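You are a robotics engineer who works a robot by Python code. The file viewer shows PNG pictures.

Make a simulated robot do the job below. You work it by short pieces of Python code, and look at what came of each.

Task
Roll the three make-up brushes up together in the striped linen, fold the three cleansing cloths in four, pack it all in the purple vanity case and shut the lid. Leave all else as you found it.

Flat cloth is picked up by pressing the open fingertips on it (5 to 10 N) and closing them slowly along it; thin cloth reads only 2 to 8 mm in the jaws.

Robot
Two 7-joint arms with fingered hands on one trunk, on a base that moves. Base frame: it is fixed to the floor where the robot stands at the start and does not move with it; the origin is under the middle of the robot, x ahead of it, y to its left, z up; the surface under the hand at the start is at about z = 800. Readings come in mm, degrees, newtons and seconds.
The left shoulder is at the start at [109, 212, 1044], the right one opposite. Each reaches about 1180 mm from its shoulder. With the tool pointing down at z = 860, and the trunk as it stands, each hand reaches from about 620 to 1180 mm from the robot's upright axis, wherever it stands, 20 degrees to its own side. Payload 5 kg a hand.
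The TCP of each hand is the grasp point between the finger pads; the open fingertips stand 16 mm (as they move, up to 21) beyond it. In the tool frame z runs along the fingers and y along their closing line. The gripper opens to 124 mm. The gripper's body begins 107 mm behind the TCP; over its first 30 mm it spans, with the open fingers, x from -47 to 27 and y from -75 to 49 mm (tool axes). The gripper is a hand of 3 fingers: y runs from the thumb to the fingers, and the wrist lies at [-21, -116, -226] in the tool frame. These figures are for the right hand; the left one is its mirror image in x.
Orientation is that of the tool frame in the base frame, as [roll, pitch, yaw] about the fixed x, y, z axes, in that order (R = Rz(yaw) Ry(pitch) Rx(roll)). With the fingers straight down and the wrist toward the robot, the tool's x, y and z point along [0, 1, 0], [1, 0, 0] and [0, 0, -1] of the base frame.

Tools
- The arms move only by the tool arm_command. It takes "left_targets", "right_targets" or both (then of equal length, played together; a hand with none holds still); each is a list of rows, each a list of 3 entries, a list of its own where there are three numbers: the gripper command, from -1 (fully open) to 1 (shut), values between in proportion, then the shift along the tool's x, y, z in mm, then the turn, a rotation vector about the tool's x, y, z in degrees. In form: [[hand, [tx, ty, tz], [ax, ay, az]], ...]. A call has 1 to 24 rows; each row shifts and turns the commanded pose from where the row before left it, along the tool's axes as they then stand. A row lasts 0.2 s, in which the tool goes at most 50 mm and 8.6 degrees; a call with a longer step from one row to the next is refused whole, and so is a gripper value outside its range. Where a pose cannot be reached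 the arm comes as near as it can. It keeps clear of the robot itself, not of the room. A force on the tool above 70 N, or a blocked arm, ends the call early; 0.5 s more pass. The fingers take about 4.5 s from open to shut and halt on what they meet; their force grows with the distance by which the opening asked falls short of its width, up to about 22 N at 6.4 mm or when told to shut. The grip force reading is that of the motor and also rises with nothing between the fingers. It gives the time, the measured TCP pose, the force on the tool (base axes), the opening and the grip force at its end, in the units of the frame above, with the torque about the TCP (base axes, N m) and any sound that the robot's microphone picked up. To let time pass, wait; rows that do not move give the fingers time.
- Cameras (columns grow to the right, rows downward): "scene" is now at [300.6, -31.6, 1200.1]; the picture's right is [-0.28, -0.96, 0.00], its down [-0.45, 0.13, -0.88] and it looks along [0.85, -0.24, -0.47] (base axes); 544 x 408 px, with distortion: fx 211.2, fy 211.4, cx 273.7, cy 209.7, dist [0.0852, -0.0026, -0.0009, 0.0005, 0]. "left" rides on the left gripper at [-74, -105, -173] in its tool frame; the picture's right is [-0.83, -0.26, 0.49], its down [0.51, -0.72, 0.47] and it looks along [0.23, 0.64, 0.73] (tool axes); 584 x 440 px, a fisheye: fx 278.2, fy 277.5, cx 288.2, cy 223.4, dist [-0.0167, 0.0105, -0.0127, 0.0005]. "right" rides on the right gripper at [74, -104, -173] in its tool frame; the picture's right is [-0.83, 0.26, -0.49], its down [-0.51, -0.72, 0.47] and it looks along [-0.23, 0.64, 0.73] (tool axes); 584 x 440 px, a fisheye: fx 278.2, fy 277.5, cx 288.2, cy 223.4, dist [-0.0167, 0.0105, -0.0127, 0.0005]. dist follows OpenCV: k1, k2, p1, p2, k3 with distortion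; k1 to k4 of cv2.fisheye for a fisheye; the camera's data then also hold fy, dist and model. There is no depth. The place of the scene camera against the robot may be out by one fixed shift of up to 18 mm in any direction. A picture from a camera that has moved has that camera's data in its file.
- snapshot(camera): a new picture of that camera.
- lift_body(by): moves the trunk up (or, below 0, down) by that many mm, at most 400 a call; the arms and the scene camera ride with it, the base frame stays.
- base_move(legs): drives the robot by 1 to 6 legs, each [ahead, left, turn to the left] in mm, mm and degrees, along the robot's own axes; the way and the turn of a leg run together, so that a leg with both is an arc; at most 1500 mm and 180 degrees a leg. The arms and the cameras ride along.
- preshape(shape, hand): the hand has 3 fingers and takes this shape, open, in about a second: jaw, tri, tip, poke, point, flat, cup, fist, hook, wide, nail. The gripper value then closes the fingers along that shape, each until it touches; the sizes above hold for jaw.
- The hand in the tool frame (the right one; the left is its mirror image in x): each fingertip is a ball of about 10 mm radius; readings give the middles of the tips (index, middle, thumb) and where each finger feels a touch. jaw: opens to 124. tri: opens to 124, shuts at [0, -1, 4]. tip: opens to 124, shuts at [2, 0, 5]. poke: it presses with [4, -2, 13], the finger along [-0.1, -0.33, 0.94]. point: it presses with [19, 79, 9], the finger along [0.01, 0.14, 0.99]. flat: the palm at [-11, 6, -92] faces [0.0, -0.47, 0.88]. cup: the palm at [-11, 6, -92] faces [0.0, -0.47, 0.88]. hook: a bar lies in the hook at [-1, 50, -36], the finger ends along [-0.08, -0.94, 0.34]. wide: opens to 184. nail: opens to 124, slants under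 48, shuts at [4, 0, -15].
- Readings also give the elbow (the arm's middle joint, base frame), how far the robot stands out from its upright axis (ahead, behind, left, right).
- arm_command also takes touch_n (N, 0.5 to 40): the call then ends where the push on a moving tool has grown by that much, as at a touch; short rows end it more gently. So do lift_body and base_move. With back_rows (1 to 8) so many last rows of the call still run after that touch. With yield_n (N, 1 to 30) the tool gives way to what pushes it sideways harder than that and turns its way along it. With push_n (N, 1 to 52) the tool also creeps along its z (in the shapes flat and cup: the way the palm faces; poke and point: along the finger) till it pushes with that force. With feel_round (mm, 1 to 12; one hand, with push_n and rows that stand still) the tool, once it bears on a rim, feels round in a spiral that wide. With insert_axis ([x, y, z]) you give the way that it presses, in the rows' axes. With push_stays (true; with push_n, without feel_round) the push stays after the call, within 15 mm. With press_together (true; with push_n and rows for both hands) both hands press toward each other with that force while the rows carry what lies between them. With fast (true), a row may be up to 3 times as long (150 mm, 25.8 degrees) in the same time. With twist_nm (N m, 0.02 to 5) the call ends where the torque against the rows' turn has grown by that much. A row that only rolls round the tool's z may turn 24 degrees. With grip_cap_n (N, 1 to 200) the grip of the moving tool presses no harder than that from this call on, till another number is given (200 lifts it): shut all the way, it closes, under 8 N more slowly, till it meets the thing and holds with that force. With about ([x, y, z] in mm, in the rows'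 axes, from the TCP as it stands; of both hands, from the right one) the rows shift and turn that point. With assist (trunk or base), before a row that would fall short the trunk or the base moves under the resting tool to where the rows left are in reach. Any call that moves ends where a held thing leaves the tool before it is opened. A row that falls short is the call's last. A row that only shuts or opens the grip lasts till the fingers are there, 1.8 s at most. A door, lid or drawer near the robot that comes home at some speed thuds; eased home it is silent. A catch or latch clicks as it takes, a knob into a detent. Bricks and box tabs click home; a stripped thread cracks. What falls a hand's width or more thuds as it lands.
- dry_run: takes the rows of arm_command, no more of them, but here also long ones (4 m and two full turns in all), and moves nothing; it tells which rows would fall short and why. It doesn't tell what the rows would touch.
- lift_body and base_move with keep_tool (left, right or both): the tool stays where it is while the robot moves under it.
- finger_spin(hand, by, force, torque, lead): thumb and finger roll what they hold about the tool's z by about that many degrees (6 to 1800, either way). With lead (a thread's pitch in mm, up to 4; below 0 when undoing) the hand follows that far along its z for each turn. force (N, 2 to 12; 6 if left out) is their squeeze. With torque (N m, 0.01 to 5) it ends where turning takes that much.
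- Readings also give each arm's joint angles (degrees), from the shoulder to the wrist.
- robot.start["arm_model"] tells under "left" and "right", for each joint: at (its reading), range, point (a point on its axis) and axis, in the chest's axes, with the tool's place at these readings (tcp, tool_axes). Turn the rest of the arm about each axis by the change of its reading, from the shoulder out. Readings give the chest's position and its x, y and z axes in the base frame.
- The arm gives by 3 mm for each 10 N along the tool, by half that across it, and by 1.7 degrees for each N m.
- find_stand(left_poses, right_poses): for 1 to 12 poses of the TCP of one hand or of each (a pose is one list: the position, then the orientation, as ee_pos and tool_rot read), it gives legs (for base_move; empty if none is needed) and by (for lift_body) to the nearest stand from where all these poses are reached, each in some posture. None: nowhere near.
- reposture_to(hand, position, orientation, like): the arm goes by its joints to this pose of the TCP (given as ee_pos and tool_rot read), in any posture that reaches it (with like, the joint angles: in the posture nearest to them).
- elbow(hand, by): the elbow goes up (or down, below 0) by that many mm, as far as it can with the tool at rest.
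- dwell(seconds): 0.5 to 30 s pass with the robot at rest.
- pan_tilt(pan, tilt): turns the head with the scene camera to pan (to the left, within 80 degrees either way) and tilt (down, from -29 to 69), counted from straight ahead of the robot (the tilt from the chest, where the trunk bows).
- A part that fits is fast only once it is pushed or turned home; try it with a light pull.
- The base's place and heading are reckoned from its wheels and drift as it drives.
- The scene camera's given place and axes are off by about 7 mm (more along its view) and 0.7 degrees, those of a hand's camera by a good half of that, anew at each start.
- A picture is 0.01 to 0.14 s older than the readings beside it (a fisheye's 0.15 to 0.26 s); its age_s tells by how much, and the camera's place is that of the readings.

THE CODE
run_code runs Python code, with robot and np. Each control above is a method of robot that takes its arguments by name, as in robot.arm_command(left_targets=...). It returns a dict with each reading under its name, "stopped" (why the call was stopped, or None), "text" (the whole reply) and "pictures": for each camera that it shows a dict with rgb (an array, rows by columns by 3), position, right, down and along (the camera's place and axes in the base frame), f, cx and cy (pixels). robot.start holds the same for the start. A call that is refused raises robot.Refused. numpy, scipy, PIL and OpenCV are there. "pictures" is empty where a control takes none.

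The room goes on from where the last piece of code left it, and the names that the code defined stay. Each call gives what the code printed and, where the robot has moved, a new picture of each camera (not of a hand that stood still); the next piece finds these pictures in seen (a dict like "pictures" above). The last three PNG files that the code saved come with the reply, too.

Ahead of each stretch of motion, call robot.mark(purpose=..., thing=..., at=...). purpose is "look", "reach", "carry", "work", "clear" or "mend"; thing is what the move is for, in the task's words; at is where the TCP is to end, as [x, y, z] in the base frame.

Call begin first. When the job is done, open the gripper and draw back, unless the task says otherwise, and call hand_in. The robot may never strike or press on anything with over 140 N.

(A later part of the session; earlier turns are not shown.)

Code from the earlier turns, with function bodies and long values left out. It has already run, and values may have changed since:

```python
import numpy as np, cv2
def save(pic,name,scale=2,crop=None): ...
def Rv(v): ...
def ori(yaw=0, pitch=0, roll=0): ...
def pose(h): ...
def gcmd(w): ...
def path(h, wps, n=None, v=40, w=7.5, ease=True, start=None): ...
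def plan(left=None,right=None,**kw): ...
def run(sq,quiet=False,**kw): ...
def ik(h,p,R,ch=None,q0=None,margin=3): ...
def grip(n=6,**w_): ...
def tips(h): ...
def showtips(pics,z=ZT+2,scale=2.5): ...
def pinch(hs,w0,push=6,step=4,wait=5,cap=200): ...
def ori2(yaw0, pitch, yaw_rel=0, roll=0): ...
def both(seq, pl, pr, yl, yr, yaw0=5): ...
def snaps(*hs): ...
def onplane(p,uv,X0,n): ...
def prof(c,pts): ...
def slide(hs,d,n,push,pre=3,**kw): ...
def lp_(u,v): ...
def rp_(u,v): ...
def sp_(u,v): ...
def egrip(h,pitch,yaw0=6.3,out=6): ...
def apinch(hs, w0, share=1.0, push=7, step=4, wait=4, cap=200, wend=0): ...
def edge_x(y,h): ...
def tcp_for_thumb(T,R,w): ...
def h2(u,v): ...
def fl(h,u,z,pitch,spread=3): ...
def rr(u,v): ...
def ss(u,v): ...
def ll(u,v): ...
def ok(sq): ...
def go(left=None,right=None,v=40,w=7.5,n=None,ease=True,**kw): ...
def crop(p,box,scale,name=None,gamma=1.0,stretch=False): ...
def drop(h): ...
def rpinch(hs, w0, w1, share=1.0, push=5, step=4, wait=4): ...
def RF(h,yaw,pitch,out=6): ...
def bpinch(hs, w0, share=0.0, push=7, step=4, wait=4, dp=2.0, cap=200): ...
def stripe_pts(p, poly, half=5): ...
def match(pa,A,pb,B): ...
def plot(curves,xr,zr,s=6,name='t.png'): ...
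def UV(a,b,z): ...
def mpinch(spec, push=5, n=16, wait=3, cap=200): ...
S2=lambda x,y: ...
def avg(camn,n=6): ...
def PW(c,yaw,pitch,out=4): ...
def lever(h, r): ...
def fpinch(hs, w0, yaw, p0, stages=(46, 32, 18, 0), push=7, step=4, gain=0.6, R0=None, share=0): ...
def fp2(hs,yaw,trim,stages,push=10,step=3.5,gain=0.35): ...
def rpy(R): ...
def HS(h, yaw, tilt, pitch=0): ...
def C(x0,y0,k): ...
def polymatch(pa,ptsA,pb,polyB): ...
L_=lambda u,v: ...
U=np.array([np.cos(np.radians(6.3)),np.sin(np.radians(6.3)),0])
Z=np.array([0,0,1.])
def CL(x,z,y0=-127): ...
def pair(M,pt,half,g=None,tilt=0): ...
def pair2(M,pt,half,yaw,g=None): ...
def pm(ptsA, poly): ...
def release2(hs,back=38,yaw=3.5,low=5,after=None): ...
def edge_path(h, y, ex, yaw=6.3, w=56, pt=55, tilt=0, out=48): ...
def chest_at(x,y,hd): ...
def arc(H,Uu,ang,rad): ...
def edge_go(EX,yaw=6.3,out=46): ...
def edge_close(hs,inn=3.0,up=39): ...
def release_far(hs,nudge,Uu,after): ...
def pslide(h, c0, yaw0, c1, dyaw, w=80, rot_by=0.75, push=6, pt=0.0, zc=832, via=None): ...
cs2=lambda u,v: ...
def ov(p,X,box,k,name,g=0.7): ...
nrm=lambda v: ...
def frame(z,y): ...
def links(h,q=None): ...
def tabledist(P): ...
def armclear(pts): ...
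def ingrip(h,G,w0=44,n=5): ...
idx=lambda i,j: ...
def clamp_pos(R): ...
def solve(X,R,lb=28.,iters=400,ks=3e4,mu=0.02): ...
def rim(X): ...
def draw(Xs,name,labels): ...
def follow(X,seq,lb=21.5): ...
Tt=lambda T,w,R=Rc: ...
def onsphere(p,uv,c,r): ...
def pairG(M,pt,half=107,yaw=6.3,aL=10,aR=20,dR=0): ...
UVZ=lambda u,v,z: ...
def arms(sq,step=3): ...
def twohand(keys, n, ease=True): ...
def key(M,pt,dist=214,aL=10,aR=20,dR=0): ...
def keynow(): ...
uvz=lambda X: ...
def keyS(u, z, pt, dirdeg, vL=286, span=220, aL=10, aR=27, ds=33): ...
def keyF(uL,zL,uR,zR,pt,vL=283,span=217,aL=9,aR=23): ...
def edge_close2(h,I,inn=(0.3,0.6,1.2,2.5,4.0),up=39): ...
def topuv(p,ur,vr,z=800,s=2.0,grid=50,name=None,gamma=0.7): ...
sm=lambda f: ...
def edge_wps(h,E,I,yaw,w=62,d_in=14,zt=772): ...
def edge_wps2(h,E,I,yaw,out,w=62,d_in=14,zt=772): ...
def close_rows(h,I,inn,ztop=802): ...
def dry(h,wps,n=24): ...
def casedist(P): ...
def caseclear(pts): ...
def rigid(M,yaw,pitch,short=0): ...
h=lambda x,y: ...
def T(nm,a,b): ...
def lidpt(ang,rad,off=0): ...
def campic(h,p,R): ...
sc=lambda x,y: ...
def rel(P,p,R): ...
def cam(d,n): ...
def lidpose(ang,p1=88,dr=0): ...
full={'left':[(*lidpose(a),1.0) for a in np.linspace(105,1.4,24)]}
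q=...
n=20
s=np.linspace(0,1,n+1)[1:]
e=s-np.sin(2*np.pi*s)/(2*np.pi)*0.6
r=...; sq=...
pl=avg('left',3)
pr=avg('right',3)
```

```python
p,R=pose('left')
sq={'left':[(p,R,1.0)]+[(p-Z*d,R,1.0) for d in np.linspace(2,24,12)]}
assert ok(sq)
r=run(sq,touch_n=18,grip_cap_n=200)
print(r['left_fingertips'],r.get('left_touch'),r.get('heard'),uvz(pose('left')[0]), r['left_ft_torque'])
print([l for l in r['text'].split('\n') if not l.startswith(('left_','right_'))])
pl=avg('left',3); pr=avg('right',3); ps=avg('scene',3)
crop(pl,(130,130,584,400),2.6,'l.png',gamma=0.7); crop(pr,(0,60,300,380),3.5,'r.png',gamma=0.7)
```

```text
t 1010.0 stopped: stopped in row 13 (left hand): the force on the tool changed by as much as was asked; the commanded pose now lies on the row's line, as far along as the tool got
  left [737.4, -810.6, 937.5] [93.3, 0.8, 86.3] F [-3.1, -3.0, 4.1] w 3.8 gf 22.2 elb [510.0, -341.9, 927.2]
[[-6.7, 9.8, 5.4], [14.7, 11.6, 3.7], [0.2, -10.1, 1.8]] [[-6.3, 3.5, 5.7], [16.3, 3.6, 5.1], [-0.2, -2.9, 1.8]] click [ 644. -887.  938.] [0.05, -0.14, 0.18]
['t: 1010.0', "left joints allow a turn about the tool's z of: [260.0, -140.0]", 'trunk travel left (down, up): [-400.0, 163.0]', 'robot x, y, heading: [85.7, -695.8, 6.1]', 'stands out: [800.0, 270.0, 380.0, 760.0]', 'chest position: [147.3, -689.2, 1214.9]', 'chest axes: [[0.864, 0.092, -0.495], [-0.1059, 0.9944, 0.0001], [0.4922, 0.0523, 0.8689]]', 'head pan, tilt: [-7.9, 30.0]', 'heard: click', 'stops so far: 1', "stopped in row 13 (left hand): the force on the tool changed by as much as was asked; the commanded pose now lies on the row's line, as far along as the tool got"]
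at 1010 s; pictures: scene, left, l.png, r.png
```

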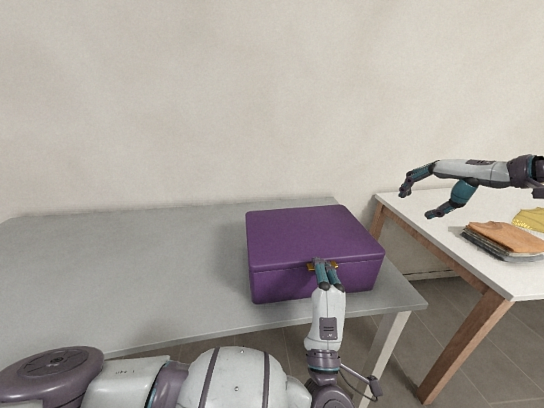

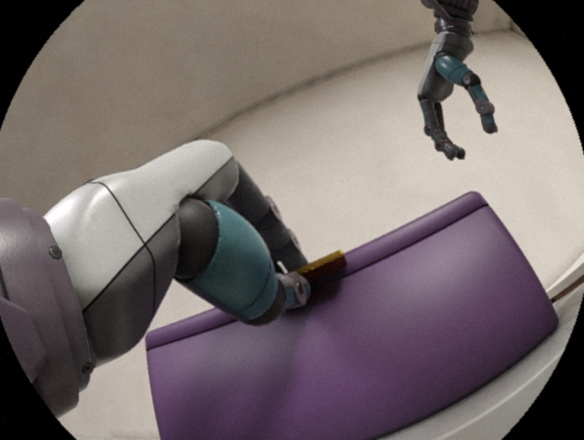

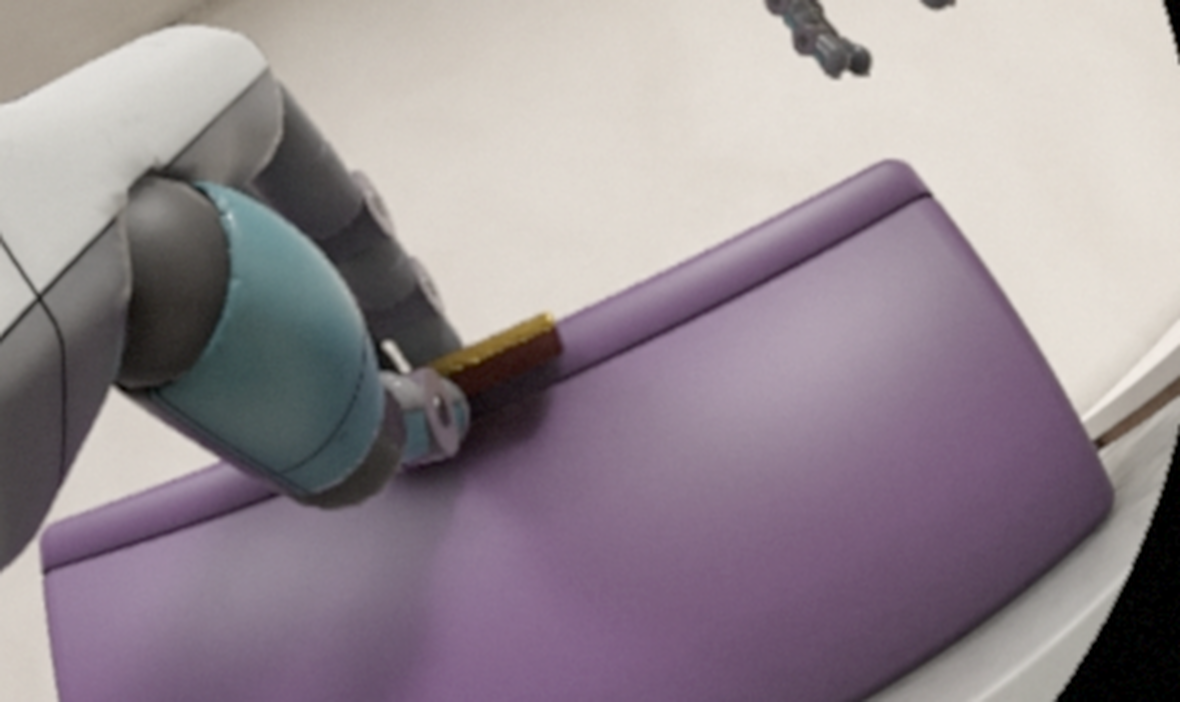

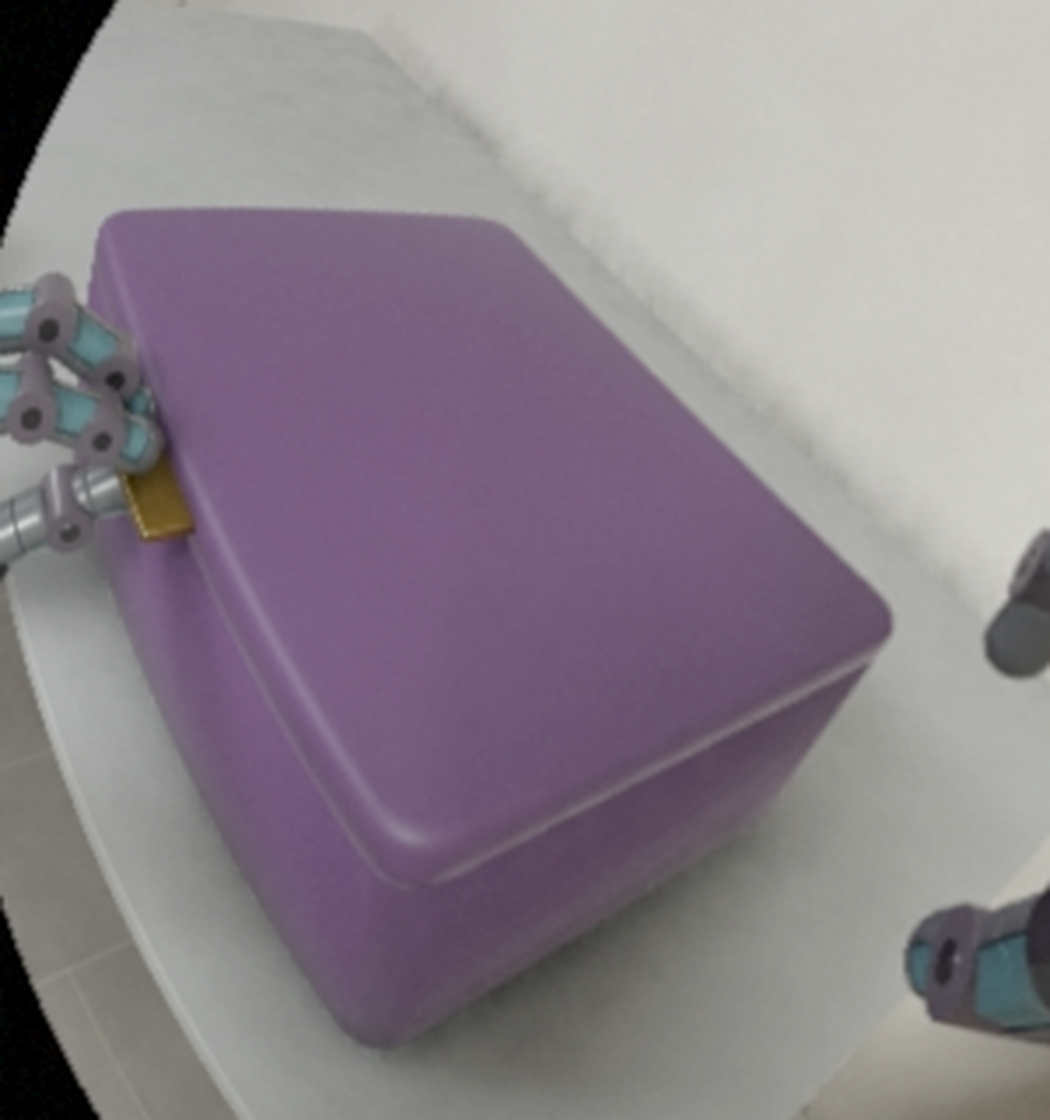

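```python
p,R=pose('left'); pR,RR=pose('right')
pe=UVZ(560,-830,985); Re=ori(0,72)@Rv([0,-10,0])
robot.mark(purpose='clear',thing='the purple vanity case',at=[float(x) for x in pe])
first=[(p,R,gcmd(36))]
rest=path('left',[(p-U*35,R,gcmd(70)),(pe,Re,-1.0)],n=9,start=(p,R,gcmd(36))) if False else None
sq=plan(left=[(p-U*35,R),(pe,Re)],n=9)
L=first+[(s[0],s[1],float(g)) for s,g in zip(sq['left'],np.linspace(gcmd(45),-1,9))]
sq={'left':L,'right':[(pR,RR,-1.0) for _ in L]}
q=None
for s in L[::3]:
    q,e,ea,pts=ik('left',s[0],s[1],q0=q); print(uvz(s[0]),np.round(q).astype(int),round(e,1),[a[0] for a in armclear(pts)])
assert ok(sq)
r=run(sq)
print(r.get('heard'))
pl=avg('left',3); pr=avg('right',3); ps=avg('scene',4)
crop(pl,(0,0,584,440),2,'l.png',gamma=0.8); crop(pr,(0,60,300,380),3.5,'r.png',gamma=0.7); save(ps,'s.png')
```

```text
[ 644. -887.  938.] [  85   16 -104  108  -73  -96   98] 0.0 [153, 153, 151]
[ 604. -886.  938.] [  83   16 -105  112  -75  -98   95] 0.0 [167, 167, 190]
[ 573. -862.  957.] [  84   20 -105  124  -68  -96   91] 0.0 [191, 191, 241]
[ 560. -830.  985.] [  86   25 -103  133  -60  -95   89] 0.0 [207, 214, 278]
t 1015.5 stopped: None
  left [650.9, -762.3, 984.3] [108.5, 2.9, 80.6] F [-0.5, 0.1, -0.5] w 119.0 gf 0.0 elb [488.1, -267.0, 946.2]
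  right [861.2, -1085.5, 1055.0] [156.2, -0.1, 122.8] F [0.3, 0.3, -0.3] w 115.3 gf 0.1 elb [292.0, -1365.9, 1200.9]
None
at 1019 s; pictures: scene, right, left, l.png, r.png, s.png
```

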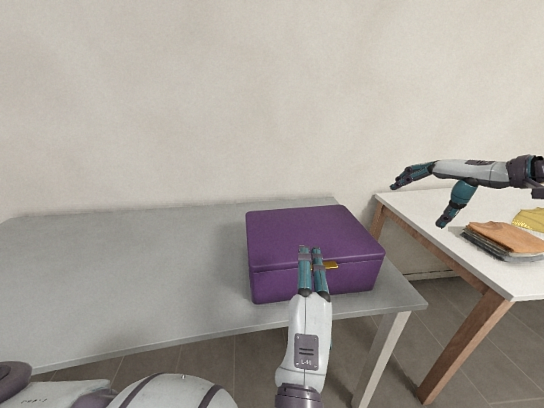

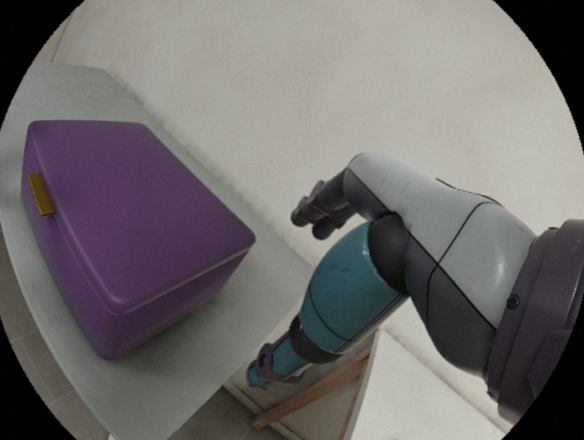

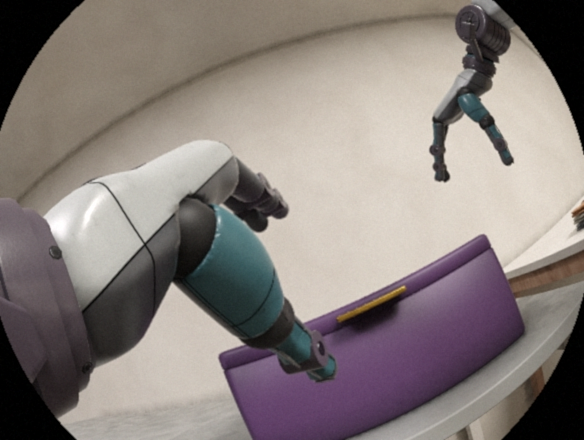

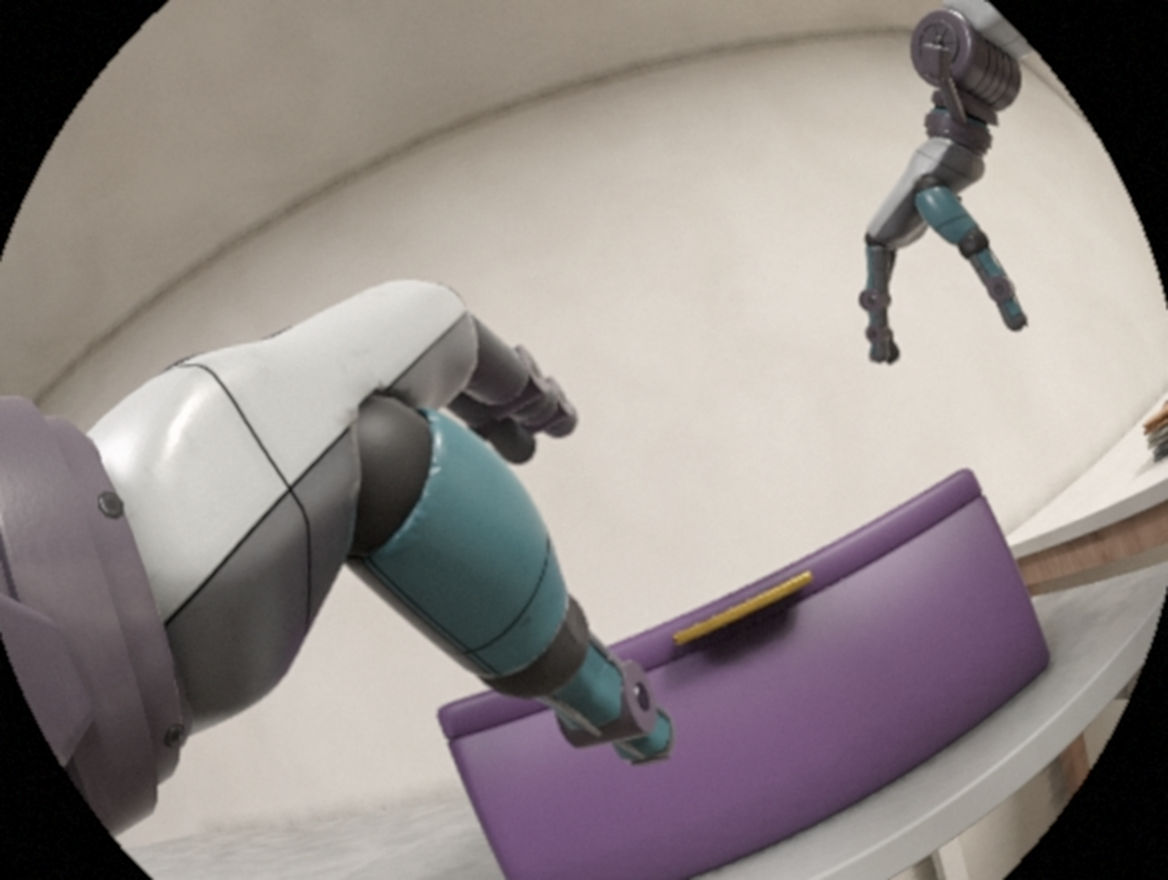

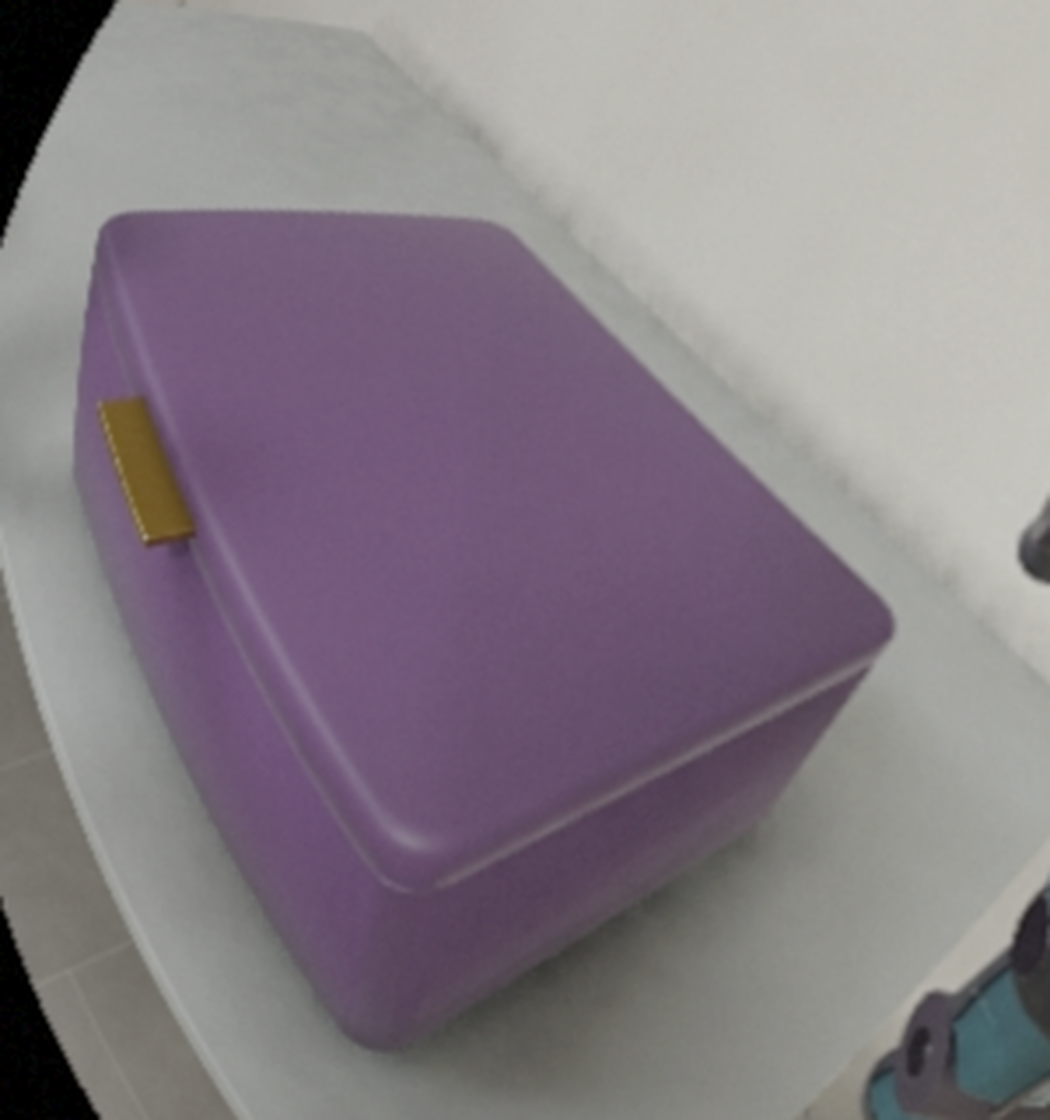

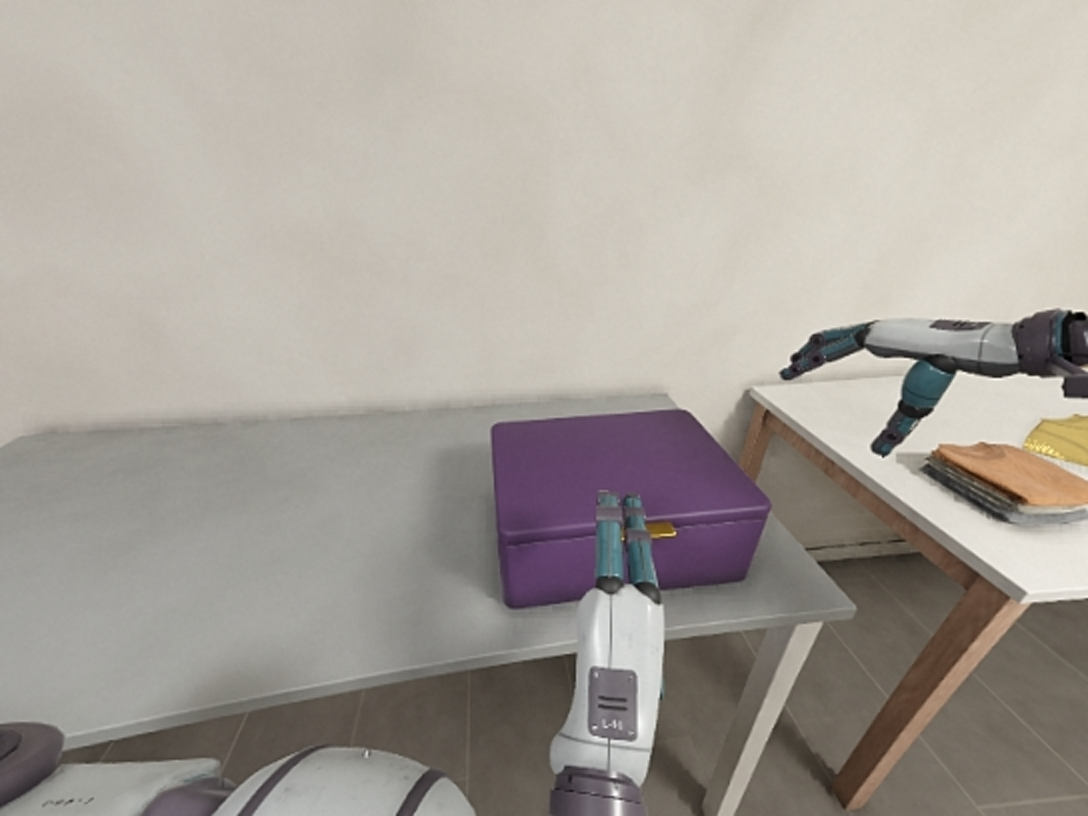

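Request:
hand_in()

```text
Handed in.
```

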